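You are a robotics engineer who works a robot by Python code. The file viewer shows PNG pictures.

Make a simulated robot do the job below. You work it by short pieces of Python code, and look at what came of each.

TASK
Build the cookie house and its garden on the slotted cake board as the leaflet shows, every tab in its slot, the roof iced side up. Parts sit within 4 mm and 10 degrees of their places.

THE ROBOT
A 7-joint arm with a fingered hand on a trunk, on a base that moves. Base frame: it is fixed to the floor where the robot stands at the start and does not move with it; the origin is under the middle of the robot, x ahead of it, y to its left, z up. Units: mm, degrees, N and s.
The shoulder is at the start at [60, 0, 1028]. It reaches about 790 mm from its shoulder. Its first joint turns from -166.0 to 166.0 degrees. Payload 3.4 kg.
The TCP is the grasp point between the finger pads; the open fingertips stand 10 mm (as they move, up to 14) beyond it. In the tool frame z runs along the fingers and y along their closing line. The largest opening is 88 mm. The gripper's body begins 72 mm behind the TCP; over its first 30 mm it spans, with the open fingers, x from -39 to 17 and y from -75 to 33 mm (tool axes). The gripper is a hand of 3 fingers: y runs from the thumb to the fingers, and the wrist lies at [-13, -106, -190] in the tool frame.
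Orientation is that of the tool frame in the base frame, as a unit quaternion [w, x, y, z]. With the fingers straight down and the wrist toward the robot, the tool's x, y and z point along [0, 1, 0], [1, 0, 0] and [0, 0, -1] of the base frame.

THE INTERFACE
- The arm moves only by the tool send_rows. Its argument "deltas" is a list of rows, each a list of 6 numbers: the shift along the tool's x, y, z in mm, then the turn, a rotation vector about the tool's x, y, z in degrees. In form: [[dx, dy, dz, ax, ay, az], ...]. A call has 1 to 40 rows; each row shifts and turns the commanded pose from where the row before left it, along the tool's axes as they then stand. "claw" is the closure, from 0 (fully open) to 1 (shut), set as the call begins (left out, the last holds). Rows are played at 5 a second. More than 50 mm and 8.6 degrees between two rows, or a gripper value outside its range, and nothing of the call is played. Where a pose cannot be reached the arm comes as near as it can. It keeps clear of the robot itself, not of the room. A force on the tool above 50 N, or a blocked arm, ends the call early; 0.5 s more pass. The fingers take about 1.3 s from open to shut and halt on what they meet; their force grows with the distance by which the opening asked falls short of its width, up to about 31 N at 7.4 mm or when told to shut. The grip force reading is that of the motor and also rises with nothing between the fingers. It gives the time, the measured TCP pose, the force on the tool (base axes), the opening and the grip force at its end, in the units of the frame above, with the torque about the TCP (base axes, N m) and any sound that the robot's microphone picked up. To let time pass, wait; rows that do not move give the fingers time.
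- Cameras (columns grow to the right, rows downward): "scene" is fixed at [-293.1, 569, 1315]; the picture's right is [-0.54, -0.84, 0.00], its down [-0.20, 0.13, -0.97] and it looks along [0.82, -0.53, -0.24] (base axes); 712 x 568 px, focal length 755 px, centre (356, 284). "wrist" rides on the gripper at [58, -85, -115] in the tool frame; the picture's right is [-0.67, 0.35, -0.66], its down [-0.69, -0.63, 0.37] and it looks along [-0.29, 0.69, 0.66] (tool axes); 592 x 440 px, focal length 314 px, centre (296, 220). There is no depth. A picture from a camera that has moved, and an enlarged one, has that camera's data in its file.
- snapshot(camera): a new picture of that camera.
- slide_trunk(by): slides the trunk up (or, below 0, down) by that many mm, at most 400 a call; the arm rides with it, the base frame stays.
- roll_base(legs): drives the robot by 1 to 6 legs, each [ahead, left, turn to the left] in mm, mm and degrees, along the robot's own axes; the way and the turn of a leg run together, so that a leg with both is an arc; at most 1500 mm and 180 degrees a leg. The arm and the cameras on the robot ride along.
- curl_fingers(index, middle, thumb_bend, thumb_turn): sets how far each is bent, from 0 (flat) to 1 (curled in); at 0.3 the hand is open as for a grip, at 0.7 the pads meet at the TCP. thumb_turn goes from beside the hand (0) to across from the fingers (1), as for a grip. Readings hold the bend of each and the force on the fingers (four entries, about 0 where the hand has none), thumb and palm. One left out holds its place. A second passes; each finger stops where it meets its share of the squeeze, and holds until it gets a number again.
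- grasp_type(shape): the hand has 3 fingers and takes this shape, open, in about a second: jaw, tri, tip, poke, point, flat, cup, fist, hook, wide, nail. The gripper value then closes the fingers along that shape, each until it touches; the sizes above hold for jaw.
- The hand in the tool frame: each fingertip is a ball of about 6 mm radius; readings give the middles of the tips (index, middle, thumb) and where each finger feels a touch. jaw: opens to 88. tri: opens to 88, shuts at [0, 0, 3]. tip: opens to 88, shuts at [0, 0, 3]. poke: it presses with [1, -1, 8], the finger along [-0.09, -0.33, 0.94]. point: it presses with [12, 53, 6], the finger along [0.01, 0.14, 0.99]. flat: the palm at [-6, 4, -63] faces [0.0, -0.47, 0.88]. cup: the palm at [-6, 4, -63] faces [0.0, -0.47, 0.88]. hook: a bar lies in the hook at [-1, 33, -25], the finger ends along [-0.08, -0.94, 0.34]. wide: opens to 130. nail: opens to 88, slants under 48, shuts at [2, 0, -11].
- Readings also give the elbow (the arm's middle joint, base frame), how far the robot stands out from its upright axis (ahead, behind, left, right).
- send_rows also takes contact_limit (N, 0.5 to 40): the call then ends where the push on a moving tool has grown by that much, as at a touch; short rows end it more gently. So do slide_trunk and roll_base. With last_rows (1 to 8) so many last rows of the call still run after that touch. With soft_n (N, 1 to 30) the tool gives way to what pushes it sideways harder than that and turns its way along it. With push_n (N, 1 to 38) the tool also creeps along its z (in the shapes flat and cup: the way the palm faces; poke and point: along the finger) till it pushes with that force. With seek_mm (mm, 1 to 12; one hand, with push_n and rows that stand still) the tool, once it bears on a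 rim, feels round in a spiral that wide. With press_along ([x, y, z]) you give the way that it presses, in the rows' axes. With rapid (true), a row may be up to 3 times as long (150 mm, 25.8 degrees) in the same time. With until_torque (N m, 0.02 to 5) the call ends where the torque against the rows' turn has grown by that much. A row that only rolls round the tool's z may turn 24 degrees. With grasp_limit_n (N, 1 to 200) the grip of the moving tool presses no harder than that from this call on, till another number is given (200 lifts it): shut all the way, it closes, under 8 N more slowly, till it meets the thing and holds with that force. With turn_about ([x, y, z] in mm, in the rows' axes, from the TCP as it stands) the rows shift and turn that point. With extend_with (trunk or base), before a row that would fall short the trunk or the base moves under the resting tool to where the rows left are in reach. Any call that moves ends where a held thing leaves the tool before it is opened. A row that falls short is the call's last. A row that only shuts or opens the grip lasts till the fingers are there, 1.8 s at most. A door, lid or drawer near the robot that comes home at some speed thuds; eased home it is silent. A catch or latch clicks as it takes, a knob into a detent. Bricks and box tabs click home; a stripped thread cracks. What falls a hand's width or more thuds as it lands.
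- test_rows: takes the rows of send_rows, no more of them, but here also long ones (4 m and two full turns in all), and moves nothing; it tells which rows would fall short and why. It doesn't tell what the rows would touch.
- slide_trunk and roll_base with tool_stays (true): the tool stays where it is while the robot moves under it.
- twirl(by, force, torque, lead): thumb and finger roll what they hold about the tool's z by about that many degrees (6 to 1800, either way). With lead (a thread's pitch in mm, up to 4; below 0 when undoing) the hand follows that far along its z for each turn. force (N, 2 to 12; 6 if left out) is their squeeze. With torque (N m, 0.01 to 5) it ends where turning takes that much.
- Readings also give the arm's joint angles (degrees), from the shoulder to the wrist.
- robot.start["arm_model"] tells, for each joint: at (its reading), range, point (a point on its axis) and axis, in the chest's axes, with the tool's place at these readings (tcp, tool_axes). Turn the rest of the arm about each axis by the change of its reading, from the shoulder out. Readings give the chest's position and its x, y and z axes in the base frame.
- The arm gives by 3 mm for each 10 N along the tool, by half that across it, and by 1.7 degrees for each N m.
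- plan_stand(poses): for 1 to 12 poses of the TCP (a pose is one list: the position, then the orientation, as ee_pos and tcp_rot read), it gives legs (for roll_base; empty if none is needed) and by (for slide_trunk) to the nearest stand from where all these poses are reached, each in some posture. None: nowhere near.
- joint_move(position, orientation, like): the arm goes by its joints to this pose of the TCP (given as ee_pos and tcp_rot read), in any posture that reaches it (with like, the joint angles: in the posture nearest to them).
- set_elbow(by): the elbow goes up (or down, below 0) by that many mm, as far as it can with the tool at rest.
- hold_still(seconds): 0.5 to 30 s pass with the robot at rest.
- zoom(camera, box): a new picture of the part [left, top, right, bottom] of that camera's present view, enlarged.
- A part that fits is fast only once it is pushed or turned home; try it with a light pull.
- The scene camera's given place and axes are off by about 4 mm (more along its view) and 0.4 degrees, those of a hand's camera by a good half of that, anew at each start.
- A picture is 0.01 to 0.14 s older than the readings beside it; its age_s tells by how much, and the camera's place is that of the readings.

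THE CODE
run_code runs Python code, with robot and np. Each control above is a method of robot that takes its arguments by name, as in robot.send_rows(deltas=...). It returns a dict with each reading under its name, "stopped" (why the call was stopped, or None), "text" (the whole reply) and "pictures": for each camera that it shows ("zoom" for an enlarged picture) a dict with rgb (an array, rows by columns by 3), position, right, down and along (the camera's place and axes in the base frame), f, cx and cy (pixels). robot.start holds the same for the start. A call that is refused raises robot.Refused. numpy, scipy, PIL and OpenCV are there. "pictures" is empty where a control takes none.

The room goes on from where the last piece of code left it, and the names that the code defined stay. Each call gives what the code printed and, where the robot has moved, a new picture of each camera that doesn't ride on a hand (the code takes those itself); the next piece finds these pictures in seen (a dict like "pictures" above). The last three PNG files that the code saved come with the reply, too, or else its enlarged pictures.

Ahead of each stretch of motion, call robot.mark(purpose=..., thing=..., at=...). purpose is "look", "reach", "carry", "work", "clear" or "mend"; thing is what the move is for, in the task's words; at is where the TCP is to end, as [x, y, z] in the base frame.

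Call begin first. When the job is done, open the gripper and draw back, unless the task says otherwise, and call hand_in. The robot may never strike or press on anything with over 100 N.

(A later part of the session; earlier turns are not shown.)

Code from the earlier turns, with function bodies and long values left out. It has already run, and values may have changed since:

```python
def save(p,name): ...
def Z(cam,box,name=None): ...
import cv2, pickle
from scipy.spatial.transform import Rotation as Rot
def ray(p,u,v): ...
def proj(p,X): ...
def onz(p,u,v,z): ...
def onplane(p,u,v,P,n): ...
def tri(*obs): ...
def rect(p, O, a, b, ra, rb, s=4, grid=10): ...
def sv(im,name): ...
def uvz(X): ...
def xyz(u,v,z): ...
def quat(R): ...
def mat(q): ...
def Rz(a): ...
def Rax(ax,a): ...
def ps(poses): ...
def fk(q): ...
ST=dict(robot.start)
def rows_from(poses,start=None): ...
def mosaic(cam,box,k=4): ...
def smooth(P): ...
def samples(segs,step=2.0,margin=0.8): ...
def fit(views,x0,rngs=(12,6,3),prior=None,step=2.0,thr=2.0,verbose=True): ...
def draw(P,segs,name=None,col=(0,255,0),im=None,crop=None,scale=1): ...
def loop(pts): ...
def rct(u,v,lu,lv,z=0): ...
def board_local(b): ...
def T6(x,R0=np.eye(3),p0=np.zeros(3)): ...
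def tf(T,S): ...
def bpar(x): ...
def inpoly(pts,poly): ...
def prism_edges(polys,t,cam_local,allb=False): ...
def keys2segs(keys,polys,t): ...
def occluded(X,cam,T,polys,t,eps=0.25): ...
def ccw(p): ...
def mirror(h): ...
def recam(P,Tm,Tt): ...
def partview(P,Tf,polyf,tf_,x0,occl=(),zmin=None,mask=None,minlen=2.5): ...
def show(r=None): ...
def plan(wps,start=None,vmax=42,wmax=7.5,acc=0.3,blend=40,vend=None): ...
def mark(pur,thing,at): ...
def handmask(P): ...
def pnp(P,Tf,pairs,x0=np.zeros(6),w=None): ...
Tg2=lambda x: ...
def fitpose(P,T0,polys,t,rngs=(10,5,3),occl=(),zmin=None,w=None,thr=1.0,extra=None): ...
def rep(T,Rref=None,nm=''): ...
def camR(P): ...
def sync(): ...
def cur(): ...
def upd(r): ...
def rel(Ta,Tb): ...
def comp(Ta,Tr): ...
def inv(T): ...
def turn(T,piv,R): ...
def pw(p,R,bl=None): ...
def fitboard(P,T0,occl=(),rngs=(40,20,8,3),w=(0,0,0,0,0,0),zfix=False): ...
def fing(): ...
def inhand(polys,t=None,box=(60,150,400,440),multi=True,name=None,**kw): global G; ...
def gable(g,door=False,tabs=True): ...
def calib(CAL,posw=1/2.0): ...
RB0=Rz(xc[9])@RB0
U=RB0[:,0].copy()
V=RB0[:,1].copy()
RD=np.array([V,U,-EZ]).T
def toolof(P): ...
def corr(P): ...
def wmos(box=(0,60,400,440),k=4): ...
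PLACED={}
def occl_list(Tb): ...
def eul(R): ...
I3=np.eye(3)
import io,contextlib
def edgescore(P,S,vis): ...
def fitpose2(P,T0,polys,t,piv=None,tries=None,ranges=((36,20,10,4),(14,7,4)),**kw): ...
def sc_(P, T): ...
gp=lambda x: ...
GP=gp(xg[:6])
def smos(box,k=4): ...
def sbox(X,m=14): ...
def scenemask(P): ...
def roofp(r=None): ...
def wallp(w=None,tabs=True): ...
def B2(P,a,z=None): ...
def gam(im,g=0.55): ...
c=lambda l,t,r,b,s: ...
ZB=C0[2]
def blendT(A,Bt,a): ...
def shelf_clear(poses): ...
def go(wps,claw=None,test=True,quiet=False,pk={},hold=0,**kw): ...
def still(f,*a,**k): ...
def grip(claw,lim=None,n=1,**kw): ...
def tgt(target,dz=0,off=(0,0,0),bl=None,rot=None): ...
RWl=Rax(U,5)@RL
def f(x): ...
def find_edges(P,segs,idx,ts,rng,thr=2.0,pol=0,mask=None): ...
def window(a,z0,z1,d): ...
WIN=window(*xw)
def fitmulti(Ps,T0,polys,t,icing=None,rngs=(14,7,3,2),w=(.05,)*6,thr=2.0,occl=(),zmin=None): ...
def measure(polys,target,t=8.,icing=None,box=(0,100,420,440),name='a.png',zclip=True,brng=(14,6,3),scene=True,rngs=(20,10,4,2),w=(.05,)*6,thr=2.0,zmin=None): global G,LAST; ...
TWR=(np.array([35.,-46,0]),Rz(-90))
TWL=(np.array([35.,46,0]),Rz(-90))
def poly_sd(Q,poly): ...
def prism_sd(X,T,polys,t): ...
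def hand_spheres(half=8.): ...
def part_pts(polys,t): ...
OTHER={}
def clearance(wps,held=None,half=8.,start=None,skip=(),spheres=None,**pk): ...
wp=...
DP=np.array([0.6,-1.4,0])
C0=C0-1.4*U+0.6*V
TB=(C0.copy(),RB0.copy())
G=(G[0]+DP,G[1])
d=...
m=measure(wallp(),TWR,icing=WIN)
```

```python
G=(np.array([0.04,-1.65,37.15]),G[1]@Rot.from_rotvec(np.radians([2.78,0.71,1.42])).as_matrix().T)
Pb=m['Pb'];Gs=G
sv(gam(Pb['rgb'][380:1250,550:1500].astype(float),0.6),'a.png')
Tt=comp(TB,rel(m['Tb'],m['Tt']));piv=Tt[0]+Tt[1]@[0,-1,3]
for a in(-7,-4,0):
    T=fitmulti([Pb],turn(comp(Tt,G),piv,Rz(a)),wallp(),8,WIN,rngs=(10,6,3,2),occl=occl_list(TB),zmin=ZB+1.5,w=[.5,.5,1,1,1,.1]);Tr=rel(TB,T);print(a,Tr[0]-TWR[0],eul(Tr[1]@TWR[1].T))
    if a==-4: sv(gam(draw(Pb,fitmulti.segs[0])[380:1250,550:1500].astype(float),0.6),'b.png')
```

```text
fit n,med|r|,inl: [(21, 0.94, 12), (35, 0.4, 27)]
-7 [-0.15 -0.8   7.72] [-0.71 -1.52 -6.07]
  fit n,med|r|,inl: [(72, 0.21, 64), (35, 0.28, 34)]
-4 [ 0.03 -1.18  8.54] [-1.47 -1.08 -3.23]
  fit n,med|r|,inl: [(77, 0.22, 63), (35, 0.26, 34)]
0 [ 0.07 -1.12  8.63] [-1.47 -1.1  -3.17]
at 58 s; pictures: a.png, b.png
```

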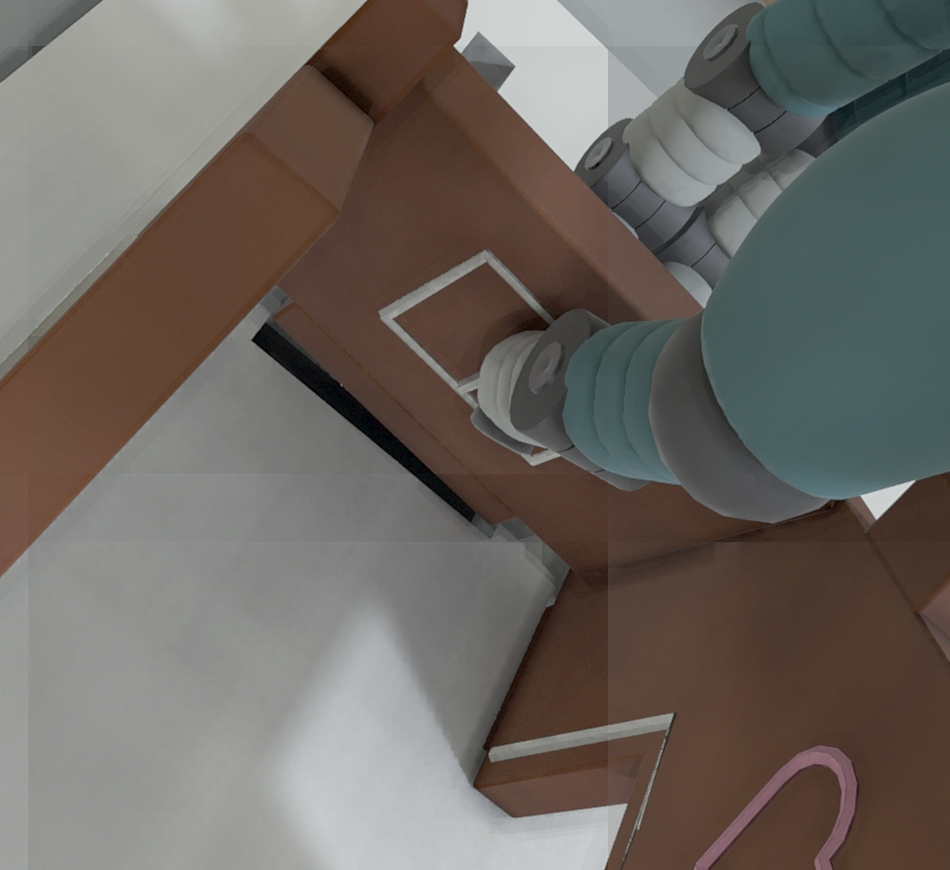

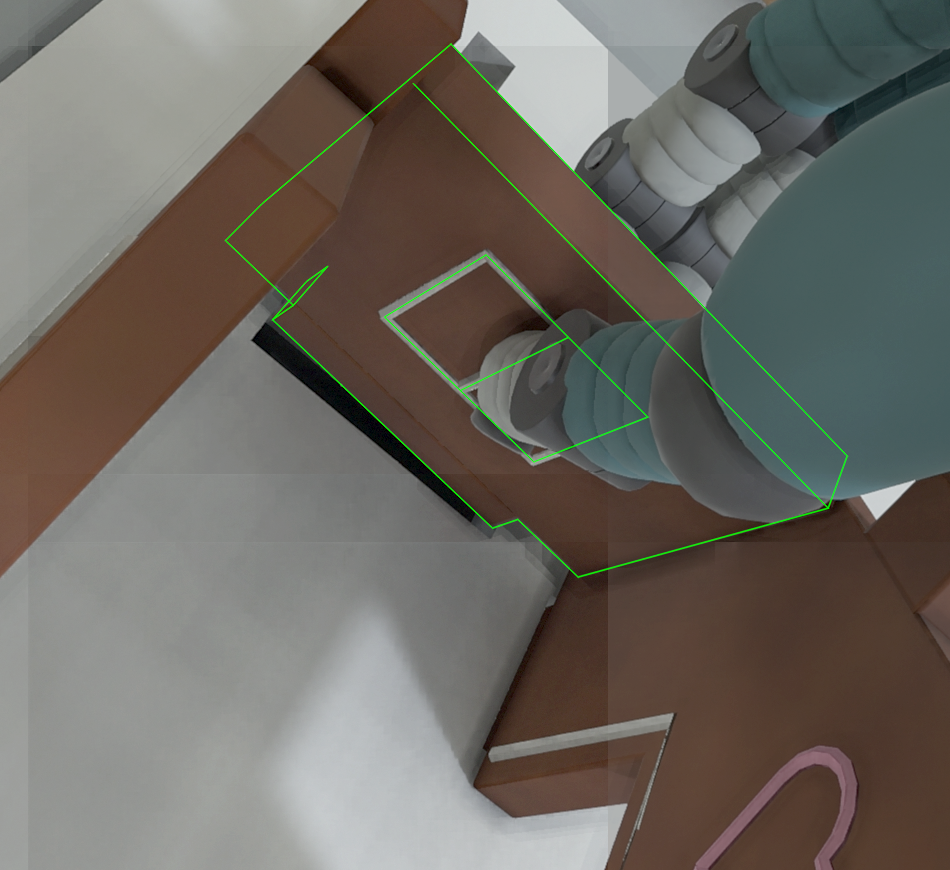

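```python
G=rel(Tt,T)
_fitmulti=fitmulti
def fitbest(Ps,T0,polys,t,icing=None,piv=None,tries=((0,0,0),(0,0,4),(0,0,-4)),ranges=((10,6,3,2),(22,10,4,2)),**kw):
    best=None;piv=T0[0] if piv is None else piv
    for d in tries:
        for rg in ranges:
            with contextlib.redirect_stdout(io.StringIO()):
                try: T=fitmulti(Ps,turn(T0,piv,T0[1]@Rot.from_rotvec(np.radians(d)).as_matrix()@T0[1].T),polys,t,icing,rngs=rg,**kw)
                except ValueError: continue
            sc=0
            for Q in Ps:
                v=partview(Q,lambda x:T,lambda x:polys,lambda x:t,0,occl=kw.get('occl',()),zmin=kw.get('zmin'));sc+=edgescore(Q,v['segs'](0),v['vis'])
            if icing is not None: sc+=1.5*sum(len(o[0]) for o in fit.obs[len(Ps):])
            sc-=2*np.linalg.norm(tf(T,rel(T0,(piv,I3))[0])-piv)
            if best is None or sc>best[0]: best=(sc,T,fitmulti.segs,fit.sd)
    print('  score %.0f'%best[0],'sd',best[3]);fitmulti.segs=best[2];return best[1]
def measure(polys,target,t=8.,icing=None,box=(0,100,420,440),name='a.png',zclip=True,brng=(14,6,3),scene=True,w=(.3,.3,.3,.3,.3,.1),thr=2.0,zmin=None,**kw):
    global G,LAST
    P=wmos(box);Tt=toolof(P);T0=comp(Tt,G);zm=(ZB+1.5 if zclip else None) if zmin is None else zmin
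    Tb=fitboard(P,TB,occl=[(T0,polys,t)]+occl_list(TB),rngs=brng);bs=fitboard.segs
    Pb=recam(P,Tb,TB);T1=comp(TB,rel(Tb,T0));oc=occl_list(TB);Tv=comp(TB,rel(Tb,Tt))
    T1=fitbest([Pb],T1,polys,t,icing,piv=Tv[0]+Tv[1]@[0,-1,3],w=w,thr=thr,occl=oc,zmin=zm,**kw);Tr=rel(TB,T1)
    print('  wrist only: part-target',Tr[0]-target[0],'rot',eul(Tr[1]@target[1].T));ims=[]
    if scene:
        S=smos(sbox(tf(T1,keys2segs(prism_edges(polys,t,np.array([-300.,1,100])),polys,t))));S['mask']=scenemask(S)
        T1=fitmulti([Pb,S],T1,polys,t,icing,rngs=(6,4,3,2),w=w,thr=thr,occl=oc,zmin=zm);Tr=rel(TB,T1);ims=[draw(S,fitmulti.segs[1])]
    sg=fitmulti.segs[0];T=comp(Tb,Tr);G2=rel(Tt,T)
    print('  board off',RB0.T@(Tb[0]-C0),eul(RB0.T@Tb[1]),' G',G2[0],'dG',G2[0]-G[0],eul(G[1].T@G2[1]));G=G2
    print('  part-target',Tr[0]-target[0],'rot',eul(Tr[1]@target[1].T))
    if name:
        im=draw(P,bs,im=draw(Pb,sg,im=gam(P['rgb'].astype(float),0.75)),col=(255,0,0));uv=proj(Pb,sg.reshape(-1,3));l,tp=np.maximum(uv.min(0)-160,0).astype(int);r,b=(uv.max(0)+160).astype(int);im=im[tp:b,l:r]
        for s in ims:
            f=min(im.shape[0]/s.shape[0],2.5);s=cv2.resize(s,None,fx=f,fy=f)[:im.shape[0]];im=np.hstack([im,np.pad(s,((0,im.shape[0]-s.shape[0]),(0,0),(0,0)))])
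        f=min(1,1200/im.shape[1]);sv(cv2.resize(im,None,fx=f,fy=f,interpolation=cv2.INTER_AREA),name)
    LAST=dict(P=P,Pb=Pb,Tb=Tb,T=T,Tr=Tr,Tt=Tt,Tv=Tv)
    pr=ST.get('prior')
    if pr is not None: print('  true-cmd',RB0.T@(Tv[0]-pr[0]))
    ST['est']=Tv if pr is None else blendT(pr,Tv,0.55);return LAST
go([tgt(TWR,10.2,bl=1),tgt(TWR,-2.0)],pk=dict(vmax=3,wmax=2),contact_limit=2.5);fing()
m=measure(wallp(),TWR,icing=WIN)
```

```text
EXTRA {'stopped in row 9': "the force on the tool changed by as much as was asked; the commanded pose now lies on the row's line, as far along as the tool got"}
   TEXT stopped in row 9: the force on the tool changed by as much as was asked; the commanded pose now lies on the row's line, as far along as the tool got
t 60.6 stop: stopped in row 9: the force on the tool changed by as much as was asked; the commanded pose now lies on the row's line, as far along as the tool got | uvz [ 33.21 -45.78 873.53] F(uvz) [ 0.2  -0.04  1.9 ] Tq [0.   0.02 0.03] w 2.5 gf 4.6 q [ -9.  47. -28.  78. -20.  41.  80.] {}
   rows 9 err [1.   0.6  2.37] [-0.   -0.   -0.06] shelf 29
   tips [[5.2, 8.3, 2.1], [-9.4, 7.0, 3.7], [-0.1, -9.5, 3.1]] ff [3.2, 2.5, 0.1, 0.0, 5.1, 0.0] touch [[5.0, 4.4, 3.0], [-9.1, 2.7, 3.5], [-0.6, -3.8, 3.3]] bend [0.69, 0.69, 0.69, 1.0] w 2.5 gf 4.6
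  fit n,med|r|,inl: [(182, 0.09, 181)]
  score 73 sd [0.09 0.25 0.45 0.14 0.11 0.23]
  wrist only: part-target [-0.23 -0.03  0.19] rot [-0.76  0.18 -0.36]
  fit n,med|r|,inl: [(40, 0.19, 37), (25, 0.09, 20), (32, 0.12, 31), (2, 0.73, 2)]
  board off [ 1.49 -0.66  1.19] [-0.09  0.03  0.08]  G [ 0.68 -0.23 36.74] dG [-0.04  0.37 -0.56] [-0.16 -1.09 -0.08]
  part-target [-0.13  0.13  0.53] rot [-0.92  0.15 -0.24]
at 61 s; pictures: scene, a.png
```

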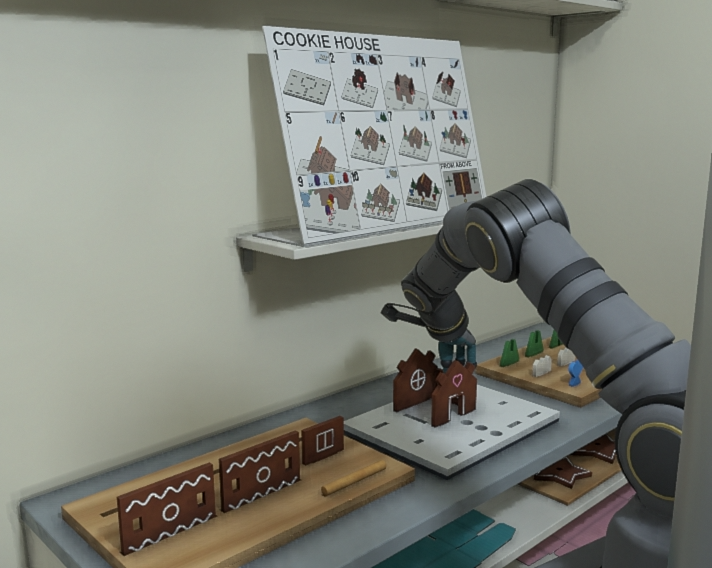

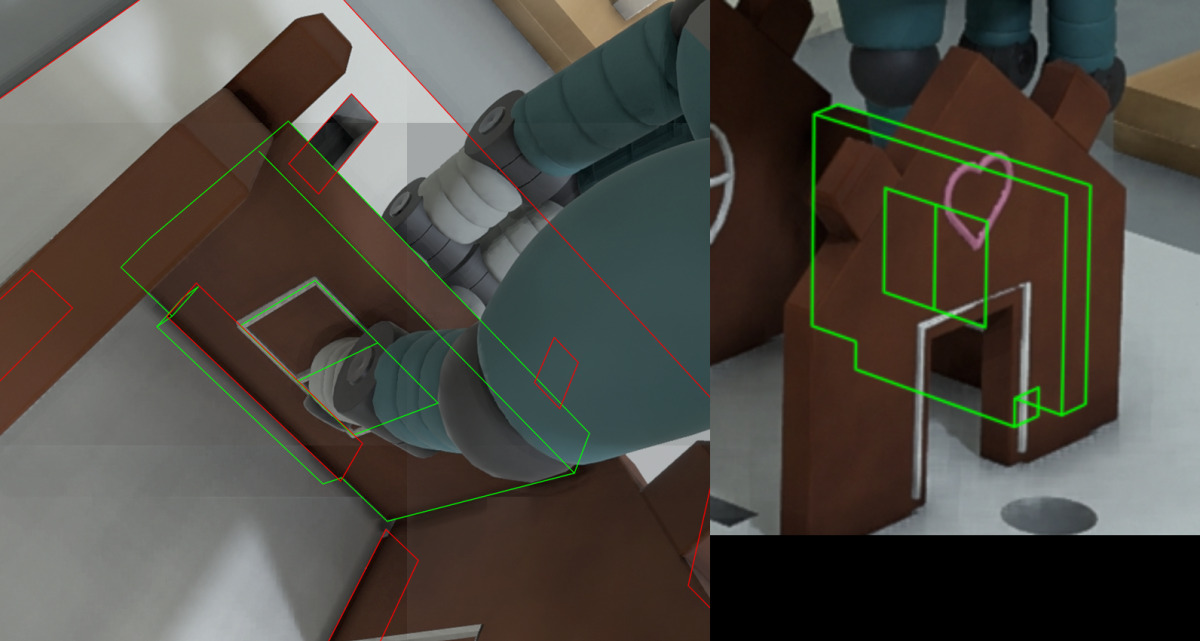

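```python
PLACED['wr']=(TWR,wallp(),8.)
p,R=cur();Tw2=comp(TB,OTHER['w2'][0]);print(uvz(Tw2[0]))
wp=[(xyz(30,-46,925),R,25),(xyz(26,30,942),R,50),(xyz(34,225,935),RWl,30),(xyz(38,231.5,874.5),RWl)]
d=clearance(wp,half=23);assert d>3
mark('clear','side wall',p+[0,0,50])
grip(0.62)
mark('reach','side wall',wp[-1][0])
go(wp)
def look(T0,polys,icing=None,t=8.,name='a.png',w=(.1,.1,.5,3,3,1),box=(100,150,400,440),**kw):
    global G
    P=wmos(box);T=fitbest([P],T0,polys,t,icing,tries=((0,0,0),),ranges=((10,6,3,2),(22,10,4,2),(36,14,4,2)),zmin=ZB+3,w=w,**kw);rep(T);G=rel(toolof(P),T);print('  G',G[0])
    if name: sv(cv2.resize(draw(P,fitmulti.segs[0],im=gam(P['rgb'].astype(float),0.75)),None,fx=.6,fy=.6,interpolation=cv2.INTER_AREA),name)
    look.P=P;return T
T=look(Tw2,wallp(tabs=False),WIN)
```

```text
[ 37.77 232.84 835.94]
  clearance (hand,part) {'g1': (10.2, 99.0), 'wr': (12.0, 99.0), 'w2': (11.8, 99.0)} shelf 13 rows 24
t 62.1 stop: None | uvz [ 32.18 -45.96 873.08] F(uvz) [-0.74 -1.18  0.4 ] Tq [-0.02  0.01 -0.01] w 32.7 gf 0.0 q [ -9.  47. -28.  78. -20.  41.  80.] {}
   tips [[5.3, 22.9, 3.3], [-8.8, 21.7, 3.9], [0.8, -23.7, 1.7]] ff [0.0, 0.0, 0.0, 0.1, 0.0, 0.1] touch None bend [0.55, 0.55, 0.55, 1.0] w 32.7 gf 0.0
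t 67.4 stop: None | uvz [ 38.11 232.16 871.48] F(uvz) [ 0.16 -0.24 -0.1 ] Tq [ 0.    0.   -0.02] w 32.9 gf 0.1 q [  7.  25.  16. 110.   4.   9.  -8.] {}
   rows 24 err [ 0.11  0.66 -3.02] [-0.16 -0.12 -0.02] shelf 13
  score 166 sd [0.06 0.03 0.1  0.06 0.09 0.09]
 uvz [ 37.01 235.23 836.69] rot [-0.04 -0.24 -0.59]
  G [ 0.46 -1.44 35.14]
at 67 s; pictures: scene, a.png
```

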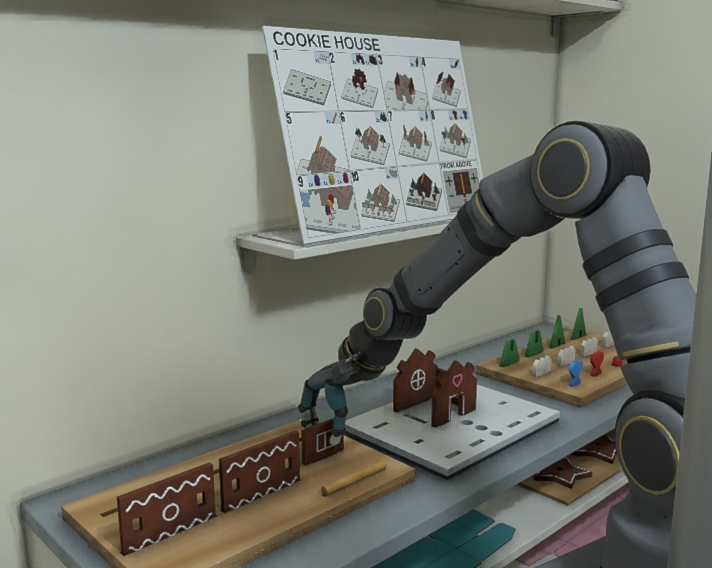

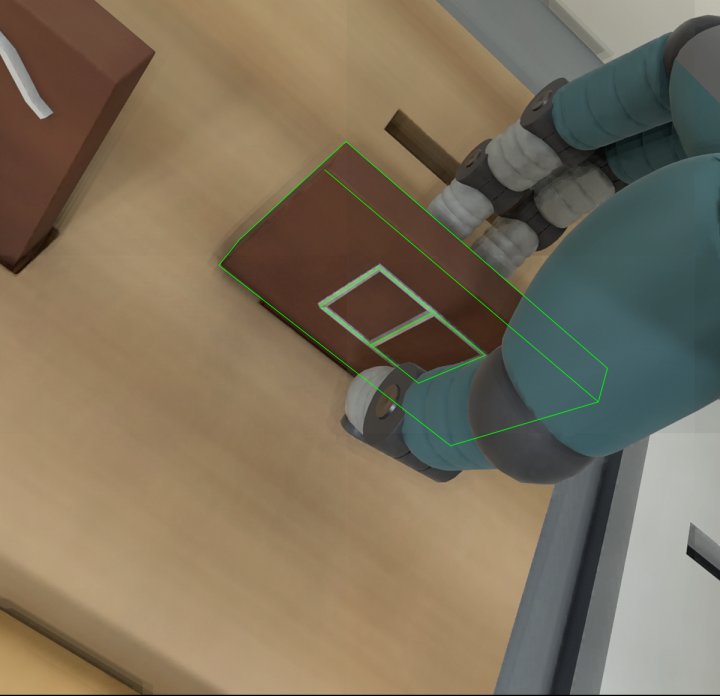

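```python
def close(lim=5):
    grip(1.0,lim)
    for i in range(3):
        if ST['grasp_force']<0.6*lim: still(robot.hold_still,seconds=0.5);fing()
    assert ST['grasp_force']>0.5*lim
close();OTHER.pop('w2')
p,R=cur()
wp=[(p+[0,0,22],R,8),tgt(TWL,26,(0,110,0),60,rot=Rz(40)),tgt(TWL,15,(0,15,0))]
d=clearance(wp,(wallp(),8));assert d>3
mark('carry','side wall',tgt(TWL)[0])
go(wp);fing()
m=measure(wallp(),TWL,icing=WIN)
```

```text
t 69.4 stop: None | uvz [ 38.05 231.88 873.07] F(uvz) [1.02 1.02 1.3 ] Tq [-0.02 -0.01  0.02] w 0.7 gf 5.1 q [  7.  25.  16. 110.   4.   9.  -8.] {}
   tips [[3.8, 6.1, 3.0], [-9.7, 4.9, 4.2], [-0.3, -10.3, 2.9]] ff [3.1, 3.8, 0.0, 0.1, 6.4, 0.0] touch [[5.1, 3.1, 4.1], [-9.1, 1.1, 4.3], [-0.1, -6.4, 2.7]] bend [0.7, 0.7, 0.69, 1.0] w 0.7 gf 5.1
  clearance (hand,part) {'g2': (27.3, 7.2), 'g1': (10.4, 7.2)} shelf 24 rows 18
t 73.3 stop: None | uvz [ 31.14  59.57 885.68] F(uvz) [-0.22 -0.57 -0.3 ] Tq [-0.02  0.02 -0.03] w 0.0 gf 4.7 q [-37.  48. -51.  86.  -0.  46.  82.] {}
   rows 18 err [-0.42  0.15 -0.24] [ 0.08 -0.06  0.17] shelf 24
   tips [[4.5, 6.4, 3.5], [-9.7, 4.9, 4.2], [-0.3, -10.3, 2.9]] ff [3.5, 3.3, 0.1, 0.0, 6.7, 0.0] touch [[5.8, 1.1, 4.2], [-9.5, 0.7, 4.1], [-0.9, -6.1, 3.2]] bend [0.68, 0.7, 0.69, 1.0] w 0.0 gf 4.7
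  fit n,med|r|,inl: [(334, 0.13, 301)]
  score 207 sd [0.02 0.05 0.07 0.04 0.04 0.06]
  wrist only: part-target [-1.29 16.48 14.48] rot [-0.17  0.9  -3.93]
  fit n,med|r|,inl: [(101, 0.08, 98), (149, 0.17, 148), (37, 0.32, 33), (43, 0.32, 42)]
  board off [-0.19 -0.51 -0.27] [-0.05  0.05  0.01]  G [-1.15 -2.34 36.39] dG [-1.61 -0.9   1.25] [-0.88 -0.19 -4.62]
  part-target [-1.66 15.85 13.22] rot [-0.06  0.84 -4.56]
  true-cmd [-0.19 -0.14 -0.41]
at 73 s; pictures: scene, a.png
```

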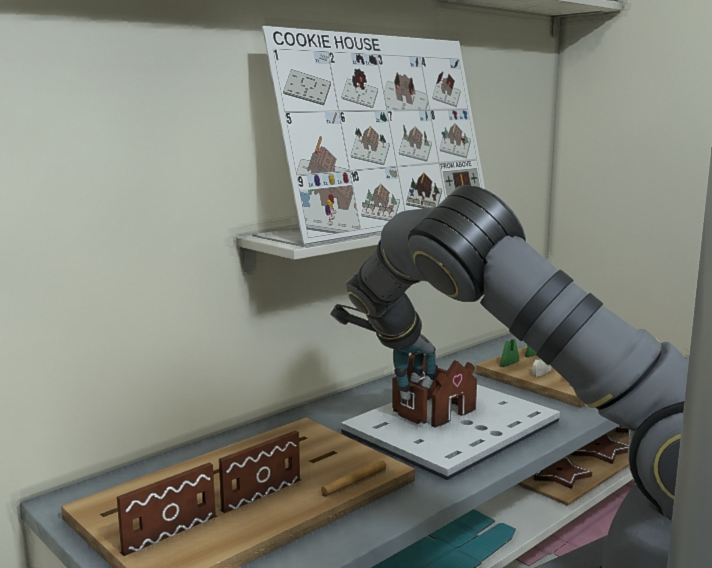

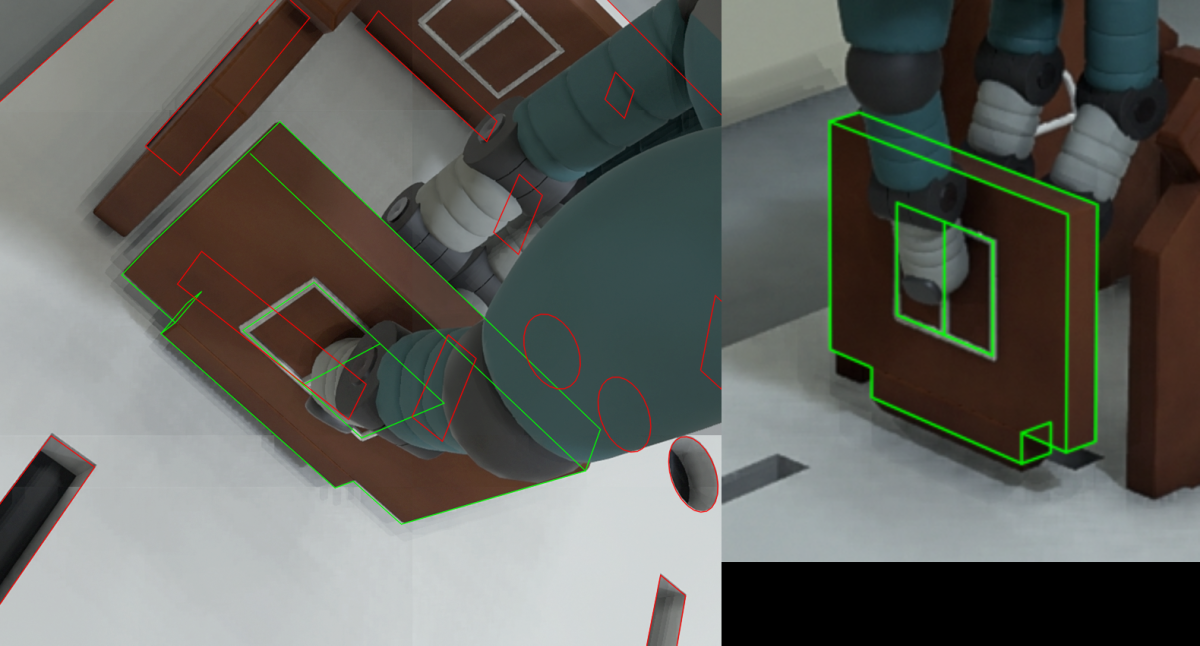

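```python
go([tgt(TWL,13.2,(0,11,0),2),tgt(TWL,12.0,(0,0,0))],pk=dict(vmax=5,wmax=3),contact_limit=2.5);fing()
m=measure(wallp(),TWL,icing=WIN)
def good(m,target,tol=2.0,rt=3.5):
    e=m['Tr'][0]-target[0];return max(abs(e[0]),abs(e[1]))<tol and np.linalg.norm(eul(m['Tr'][1]@target[1].T))<rt
if good(m,TWL):
    go([tgt(TWL,min(m['Tr'][0][2],11.5)-0.5,bl=1),tgt(TWL,-2.0)],pk=dict(vmax=3,wmax=2),contact_limit=2.5);fing()
    m=measure(wallp(),TWL,icing=WIN,name='b.png')
```

```text
t 74.8 stop: None | uvz [ 32.52  44.43 882.48] F(uvz) [-0.24  1.37  0.1 ] Tq [ 0.05  0.02 -0.04] w 0.0 gf 5.3 q [-35.  47. -49.  89.  -1.  41.  78.] {}
   rows 6 err [-0.2   1.2  -1.77] [-0.32  0.13  0.07] shelf 26
   tips [[4.5, 6.4, 3.5], [-9.7, 4.2, 2.5], [1.5, -11.6, 3.5]] ff [4.7, 1.9, 0.0, 0.0, 7.9, 0.1] touch [[5.5, 2.8, 3.8], [-8.9, -1.2, 4.0], [0.3, -7.0, 3.0]] bend [0.67, 0.71, 0.69, 1.0] w 0.0 gf 5.3
  fit n,med|r|,inl: [(343, 0.1, 324)]
  score 189 sd [0.02 0.04 0.05 0.04 0.05 0.06]
  wrist only: part-target [-1.15  2.84 11.9 ] rot [ 0.21  2.58 -8.17]
  fit n,med|r|,inl: [(108, 0.2, 94), (128, 0.14, 121), (35, 0.98, 18), (47, 0.27, 45)]
  board off [-0.24 -1.33 -0.49] [-0.21  0.06 -0.01]  G [-2.2  -2.93 36.26] dG [-1.05 -0.59 -0.13] [-2.46  0.58 -8.63]
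  part-target [-1.52  2.31 10.82] rot [ 0.41  2.49 -8.63]
  true-cmd [-0.39  1.92 -1.2 ]
at 75 s; pictures: scene, a.png
```

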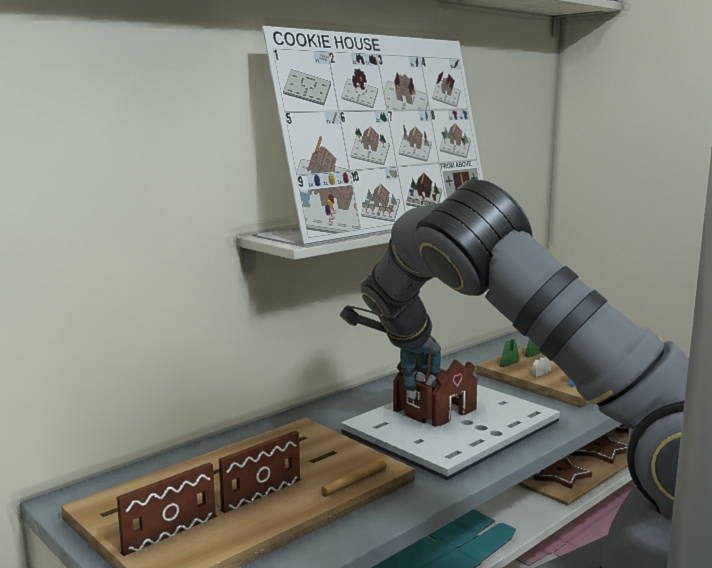

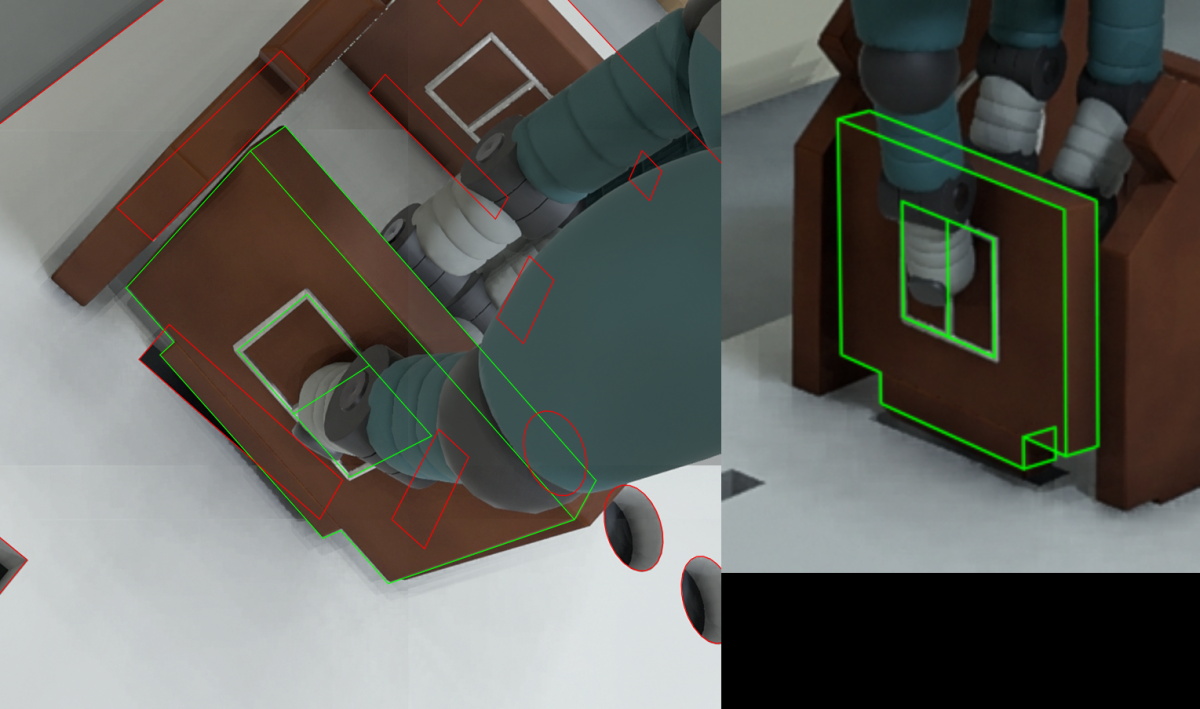

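```python
p,R=cur()
mark('mend','side wall',p+2.5*U)
go([(p+2.5*U+[0,0,0.8]+0.7*V,R)],pk=dict(vmax=2,wmax=2),contact_limit=3);fing()
m=measure(wallp(),TWL,icing=WIN,tries=((0,0,0),(0,0,4),(0,0,8)))
```

```text
t 76.1 stop: None | uvz [ 35.75  45.02 884.43] F(uvz) [ 0.24 -0.35 -0.6 ] Tq [0.   0.   0.02] w 0.0 gf 5.3 q [-35.  47. -49.  88.  -0.  41.  78.] {}
   rows 4 err [0.75 0.04 0.04] [-0.19  0.1   0.08] shelf 32
   tips [[4.5, 6.4, 3.5], [-9.6, 4.7, 3.1], [0.2, -11.7, 2.7]] ff [3.3, 3.1, 0.0, 0.1, 6.4, 0.0] touch [[5.7, 2.3, 3.5], [-8.8, 0.9, 3.8], [-1.0, -6.3, 3.8]] bend [0.68, 0.7, 0.69, 1.0] w 0.0 gf 5.3
  fit n,med|r|,inl: [(284, 0.16, 261)]
  score 160 sd [0.03 0.08 0.13 0.04 0.05 0.07]
  wrist only: part-target [ 4.14  4.03 13.53] rot [ 2.78 -1.39  0.44]
  fit n,med|r|,inl: [(99, 0.18, 83), (153, 0.21, 140), (29, 4.52, 3), (45, 0.48, 45)]
  board off [-0.81 -0.6   0.8 ] [-0.15  0.09 -0.01]  G [-0.47 -4.01 36.45] dG [ 1.73 -1.08  0.19] [3.93 2.92 8.92]
  part-target [ 3.28  2.99 11.68] rot [ 3.22 -1.7   0.25]
  true-cmd [ 0.46 -0.38 -0.46]
at 76 s; pictures: scene, a.png
```

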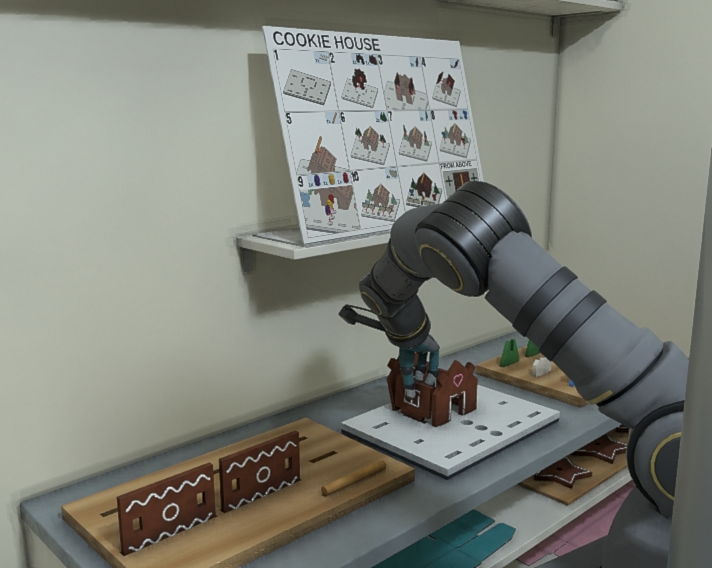

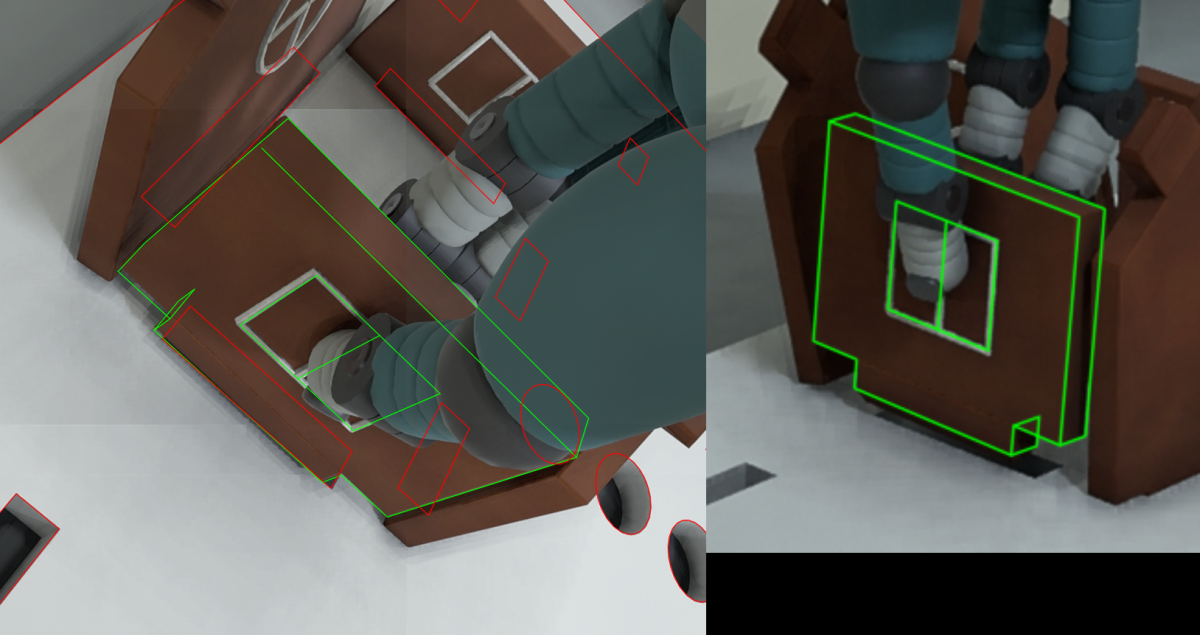

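```python
def housecheck(keys=('g1','g2'),Pb=None,name='b.png',tilts=(0,6,-6,12,-12)):
    S=smos([375,335,495,440],6);S['mask']=scenemask(S);im=S['rgb'];res={}
    for k in keys:
        T0,pl,t=PLACED[k];oc=[(comp(TB,T),p_,t_) for kk,(T,p_,t_) in PLACED.items() if kk!=k]
        T=fitbest([S]+([Pb] if Pb else []),comp(TB,T0),pl,t,None,tries=[(0,a,0) for a in tilts],ranges=((10,6,3,2),),w=[1,2,3,2,.05,.5],zmin=ZB+2,occl=oc);Tr=rel(TB,T)
        print(k,Tr[0],eul(Tr[1]@T0[1].T));im=draw(S,fitmulti.segs[0],im=im);res[k]=Tr
    sv(im,name);return res
hc=housecheck()
```

```text
score 253 sd [0.29 0.24 0.14 0.05 0.07 0.04]
g1 [-4.94 -0.   -0.15] [-0.06 -0.27  0.11]
  score 73 sd [0.42 0.27 0.21 0.23 0.47 0.18]
g2 [74.06  0.09 -0.19] [ 0.35 16.06 -1.92]
at 76 s; pictures: b.png
```

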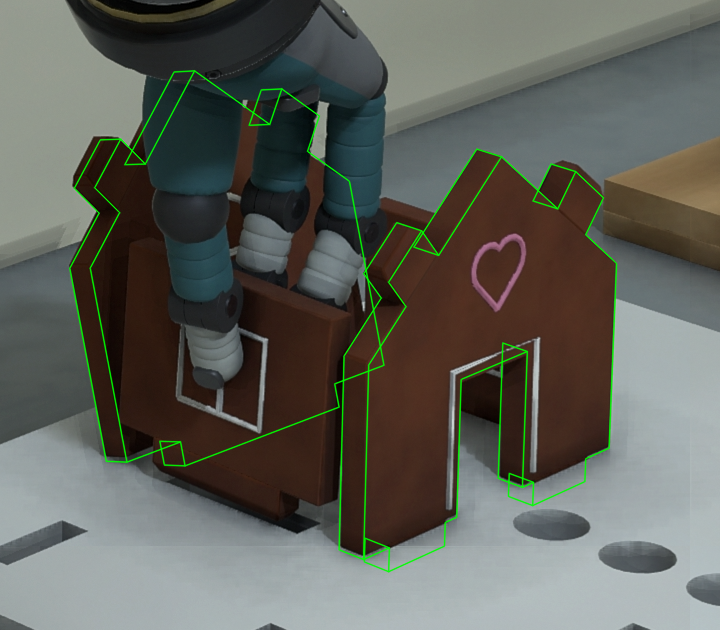

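```python
PLACED['g2']=(hc['g2'],gable(GP),8.)
mark('carry','side wall',tgt(TWL)[0])
go([tgt(TWL,11.3,(0.3,0,0))],pk=dict(vmax=2.5,wmax=2),contact_limit=3);fing()
m=measure(wallp(),TWL,icing=WIN)
```

```text
t 77.2 stop: None | uvz [ 34.48  43.08 884.47] F(uvz) [ 0.29 -0.06 -0.8 ] Tq [ 0.01 -0.   -0.01] w 0.0 gf 5.1 q [-37.  49. -51.  87.  -2.  42.  79.] {}
   rows 4 err [ 0.93 -0.58  0.66] [ 0.27 -0.11  0.32] shelf 30
   tips [[4.5, 6.4, 3.5], [-9.6, 4.7, 3.1], [0.2, -11.7, 2.7]] ff [3.2, 3.2, 0.1, 0.1, 6.4, 0.1] touch [[5.3, 1.8, 4.7], [-8.9, 0.5, 4.1], [-0.4, -6.7, 3.0]] bend [0.68, 0.7, 0.69, 1.0] w 0.0 gf 5.1
  fit n,med|r|,inl: [(278, 0.11, 258)]
  score 179 sd [0.04 0.1  0.14 0.04 0.06 0.09]
  wrist only: part-target [ 1.06  0.87 13.51] rot [-0.08  0.2   0.09]
  fit n,med|r|,inl: [(93, 0.13, 86), (111, 0.25, 106), (30, 0.19, 27), (46, 0.5, 42)]
  board off [ 0.52 -1.68  0.43] [-0.06  0.07  0.05]  G [-0.22 -3.81 36.5 ] dG [0.25 0.19 0.04] [-0.42 -0.45 -0.91]
  part-target [ 0.63 -0.   12.29] rot [-0.07  0.27 -0.66]
  true-cmd [-0.01 -0.07  0.98]
at 77 s; pictures: scene, a.png
```

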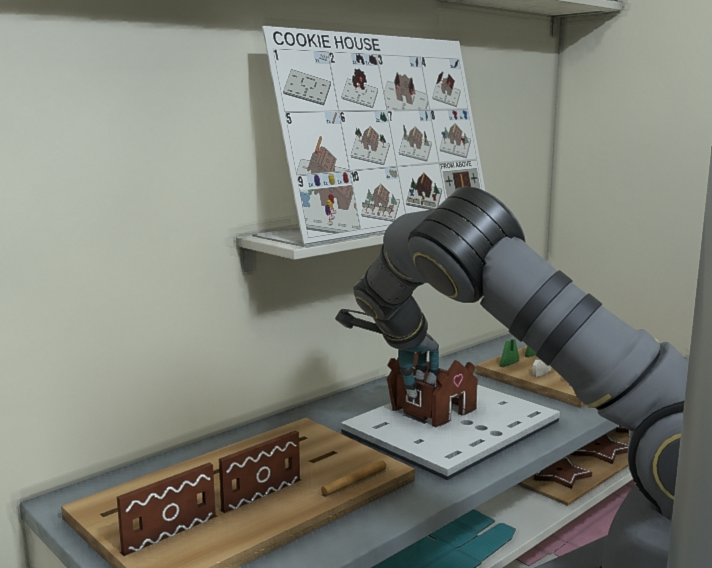

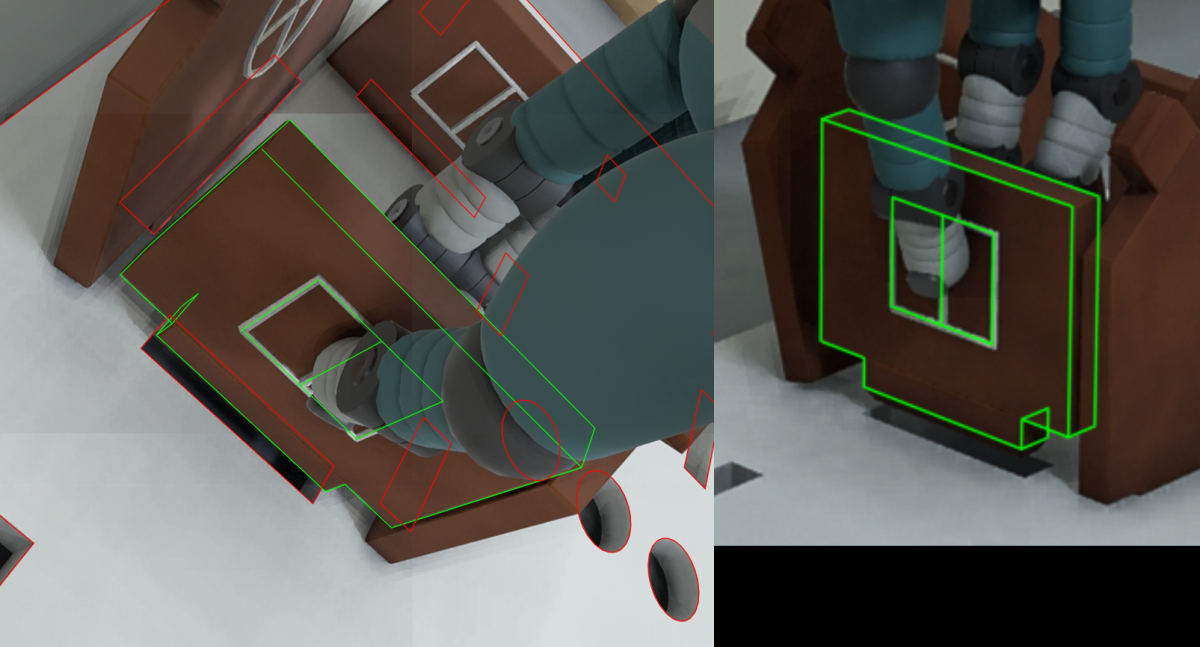

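```python
go([tgt(TWL,11.0,bl=1),tgt(TWL,-2.0)],pk=dict(vmax=3,wmax=2),contact_limit=2.5);fing()
m=measure(wallp(),TWL,icing=WIN)
hc=housecheck(('g2',),m['Pb'],tilts=(0,2,-2))
```

```text
t 79.1 stop: None | uvz [ 32.8   43.86 872.31] F(uvz) [ 0.51 -0.51  1.3 ] Tq [ 0.    0.   -0.01] w 0.0 gf 5.0 q [-37.  50. -50.  89.  -2.  40.  80.] {}
   rows 7 err [0.04 0.34 1.82] [ 0.14 -0.09  0.02] shelf 32
   tips [[4.5, 6.4, 3.5], [-9.6, 4.7, 3.1], [0.2, -11.7, 2.7]] ff [3.9, 3.1, 0.0, 0.0, 7.0, 0.0] touch [[6.1, 1.8, 3.9], [-8.8, 1.1, 4.5], [0.3, -5.8, 2.8]] bend [0.68, 0.7, 0.69, 1.0] w 0.0 gf 5.0
  fit n,med|r|,inl: [(220, 0.17, 204)]
  score 160 sd [0.02 0.07 0.07 0.07 0.05 0.07]
  wrist only: part-target [0.56 1.26 1.57] rot [-0.28  0.07  0.58]
  fit n,med|r|,inl: [(82, 0.15, 73), (64, 0.31, 64), (31, 3.34, 13), (44, 0.21, 43)]
  board off [ 0.15 -0.47 -0.8 ] [ 0.06 -0.09  0.07]  G [-0.09 -3.72 36.17] dG [ 0.13  0.09 -0.33] [0.02 0.01 0.56]
  part-target [-0.12  0.49  0.37] rot [ 0.05 -0.03  0.5 ]
  true-cmd [-0.24  0.54  2.03]
  score 177 sd [0.16 0.09 0.11 0.1  0.08 0.12]
g2 [75.33  0.21  0.32] [-0.03 -0.5   1.79]
at 79 s; pictures: scene, a.png, b.png
```

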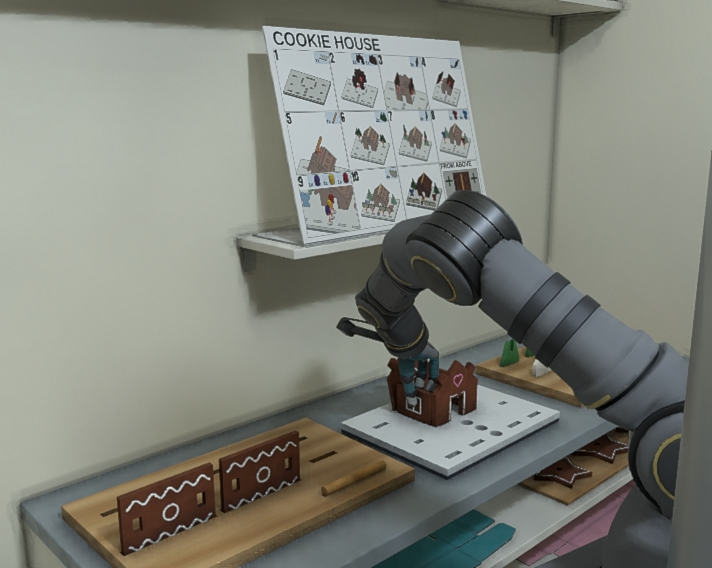

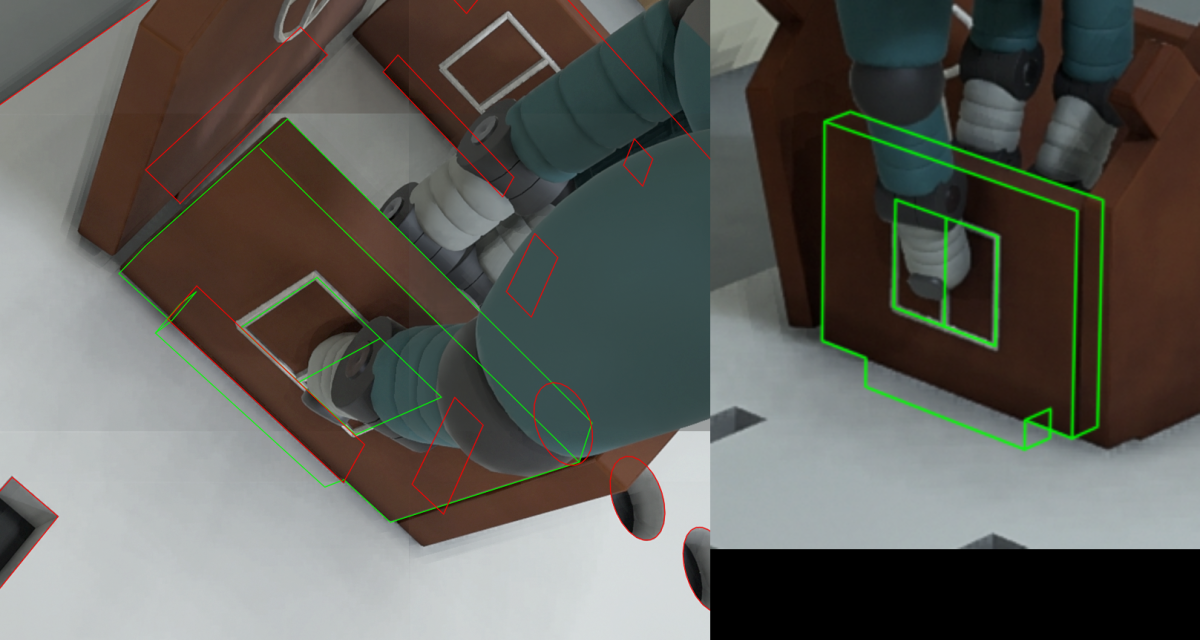

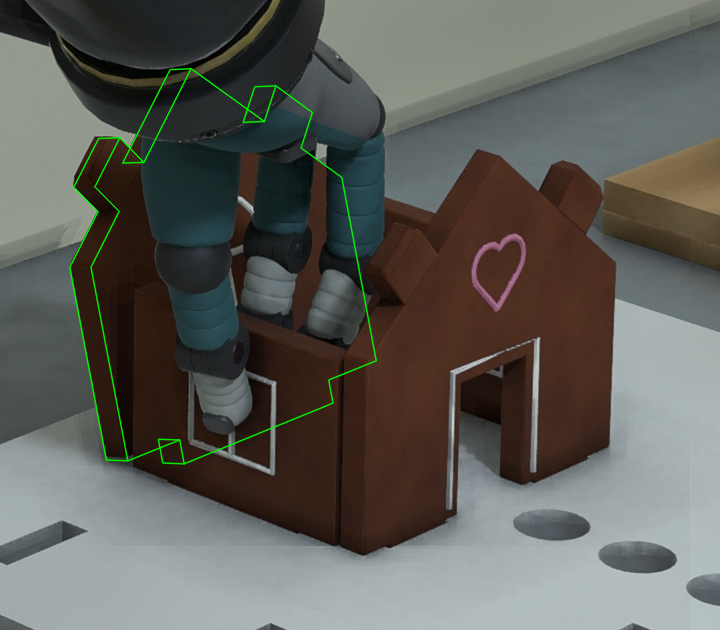

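```python
PLACED['wl']=(TWL,wallp(),8.);PLACED['g2']=(hc['g2'],gable(GP),8.)
p,R=cur();Rm=Rax(V,-6)@RD
wp=[(xyz(31,44,932),R,25),(xyz(45,25,946),Rz(-45)@Rm,30),(xyz(96,1,946),Rm,14),(xyz(96,1,913),Rm)]
d=clearance(wp,half=23);assert d>3 and shelf_clear(plan(wp))>3
mark('clear','side wall',p+[0,0,50])
grip(0.6)
mark('mend','window gable',wp[-1][0])
go(wp)
hc=housecheck(('g2',),tilts=(0,2,-2))
```

```text
clearance (hand,part) {'g2': (9.1, 99.0), 'g1': (13.3, 99.0), 'wl': (10.1, 99.0)} shelf 22 rows 21
t 80.5 stop: None | uvz [ 32.6   43.81 871.66] F(uvz) [-0.63  0.43 -0.8 ] Tq [-0.05 -0.01 -0.01] w 35.2 gf 0.1 q [-37.  50. -50.  89.  -2.  40.  80.] {}
   tips [[4.6, 23.2, 3.0], [-8.6, 24.5, 3.5], [0.2, -24.5, 2.3]] ff [0.1, 0.1, 0.0, 0.0, 0.0, 0.0] touch None bend [0.54, 0.54, 0.55, 1.0] w 35.2 gf 0.1
t 85.3 stop: None | uvz [ 96.74   0.3  912.7 ] F(uvz) [-0.43 -0.12  0.4 ] Tq [ 0.01 -0.    0.  ] w 35.4 gf 0.0 q [ 34.  44.  24.  75.  13.  27. -43.] {}
   rows 21 err [ 0.74 -0.7  -0.3 ] [-0.13  0.02 -0.14] shelf 22
  score 157 sd [0.32 0.23 0.14 0.05 0.11 0.05]
g2 [76.21 -0.09  0.56] [ 0.01 -0.07  0.68]
at 85 s; pictures: scene, b.png
```

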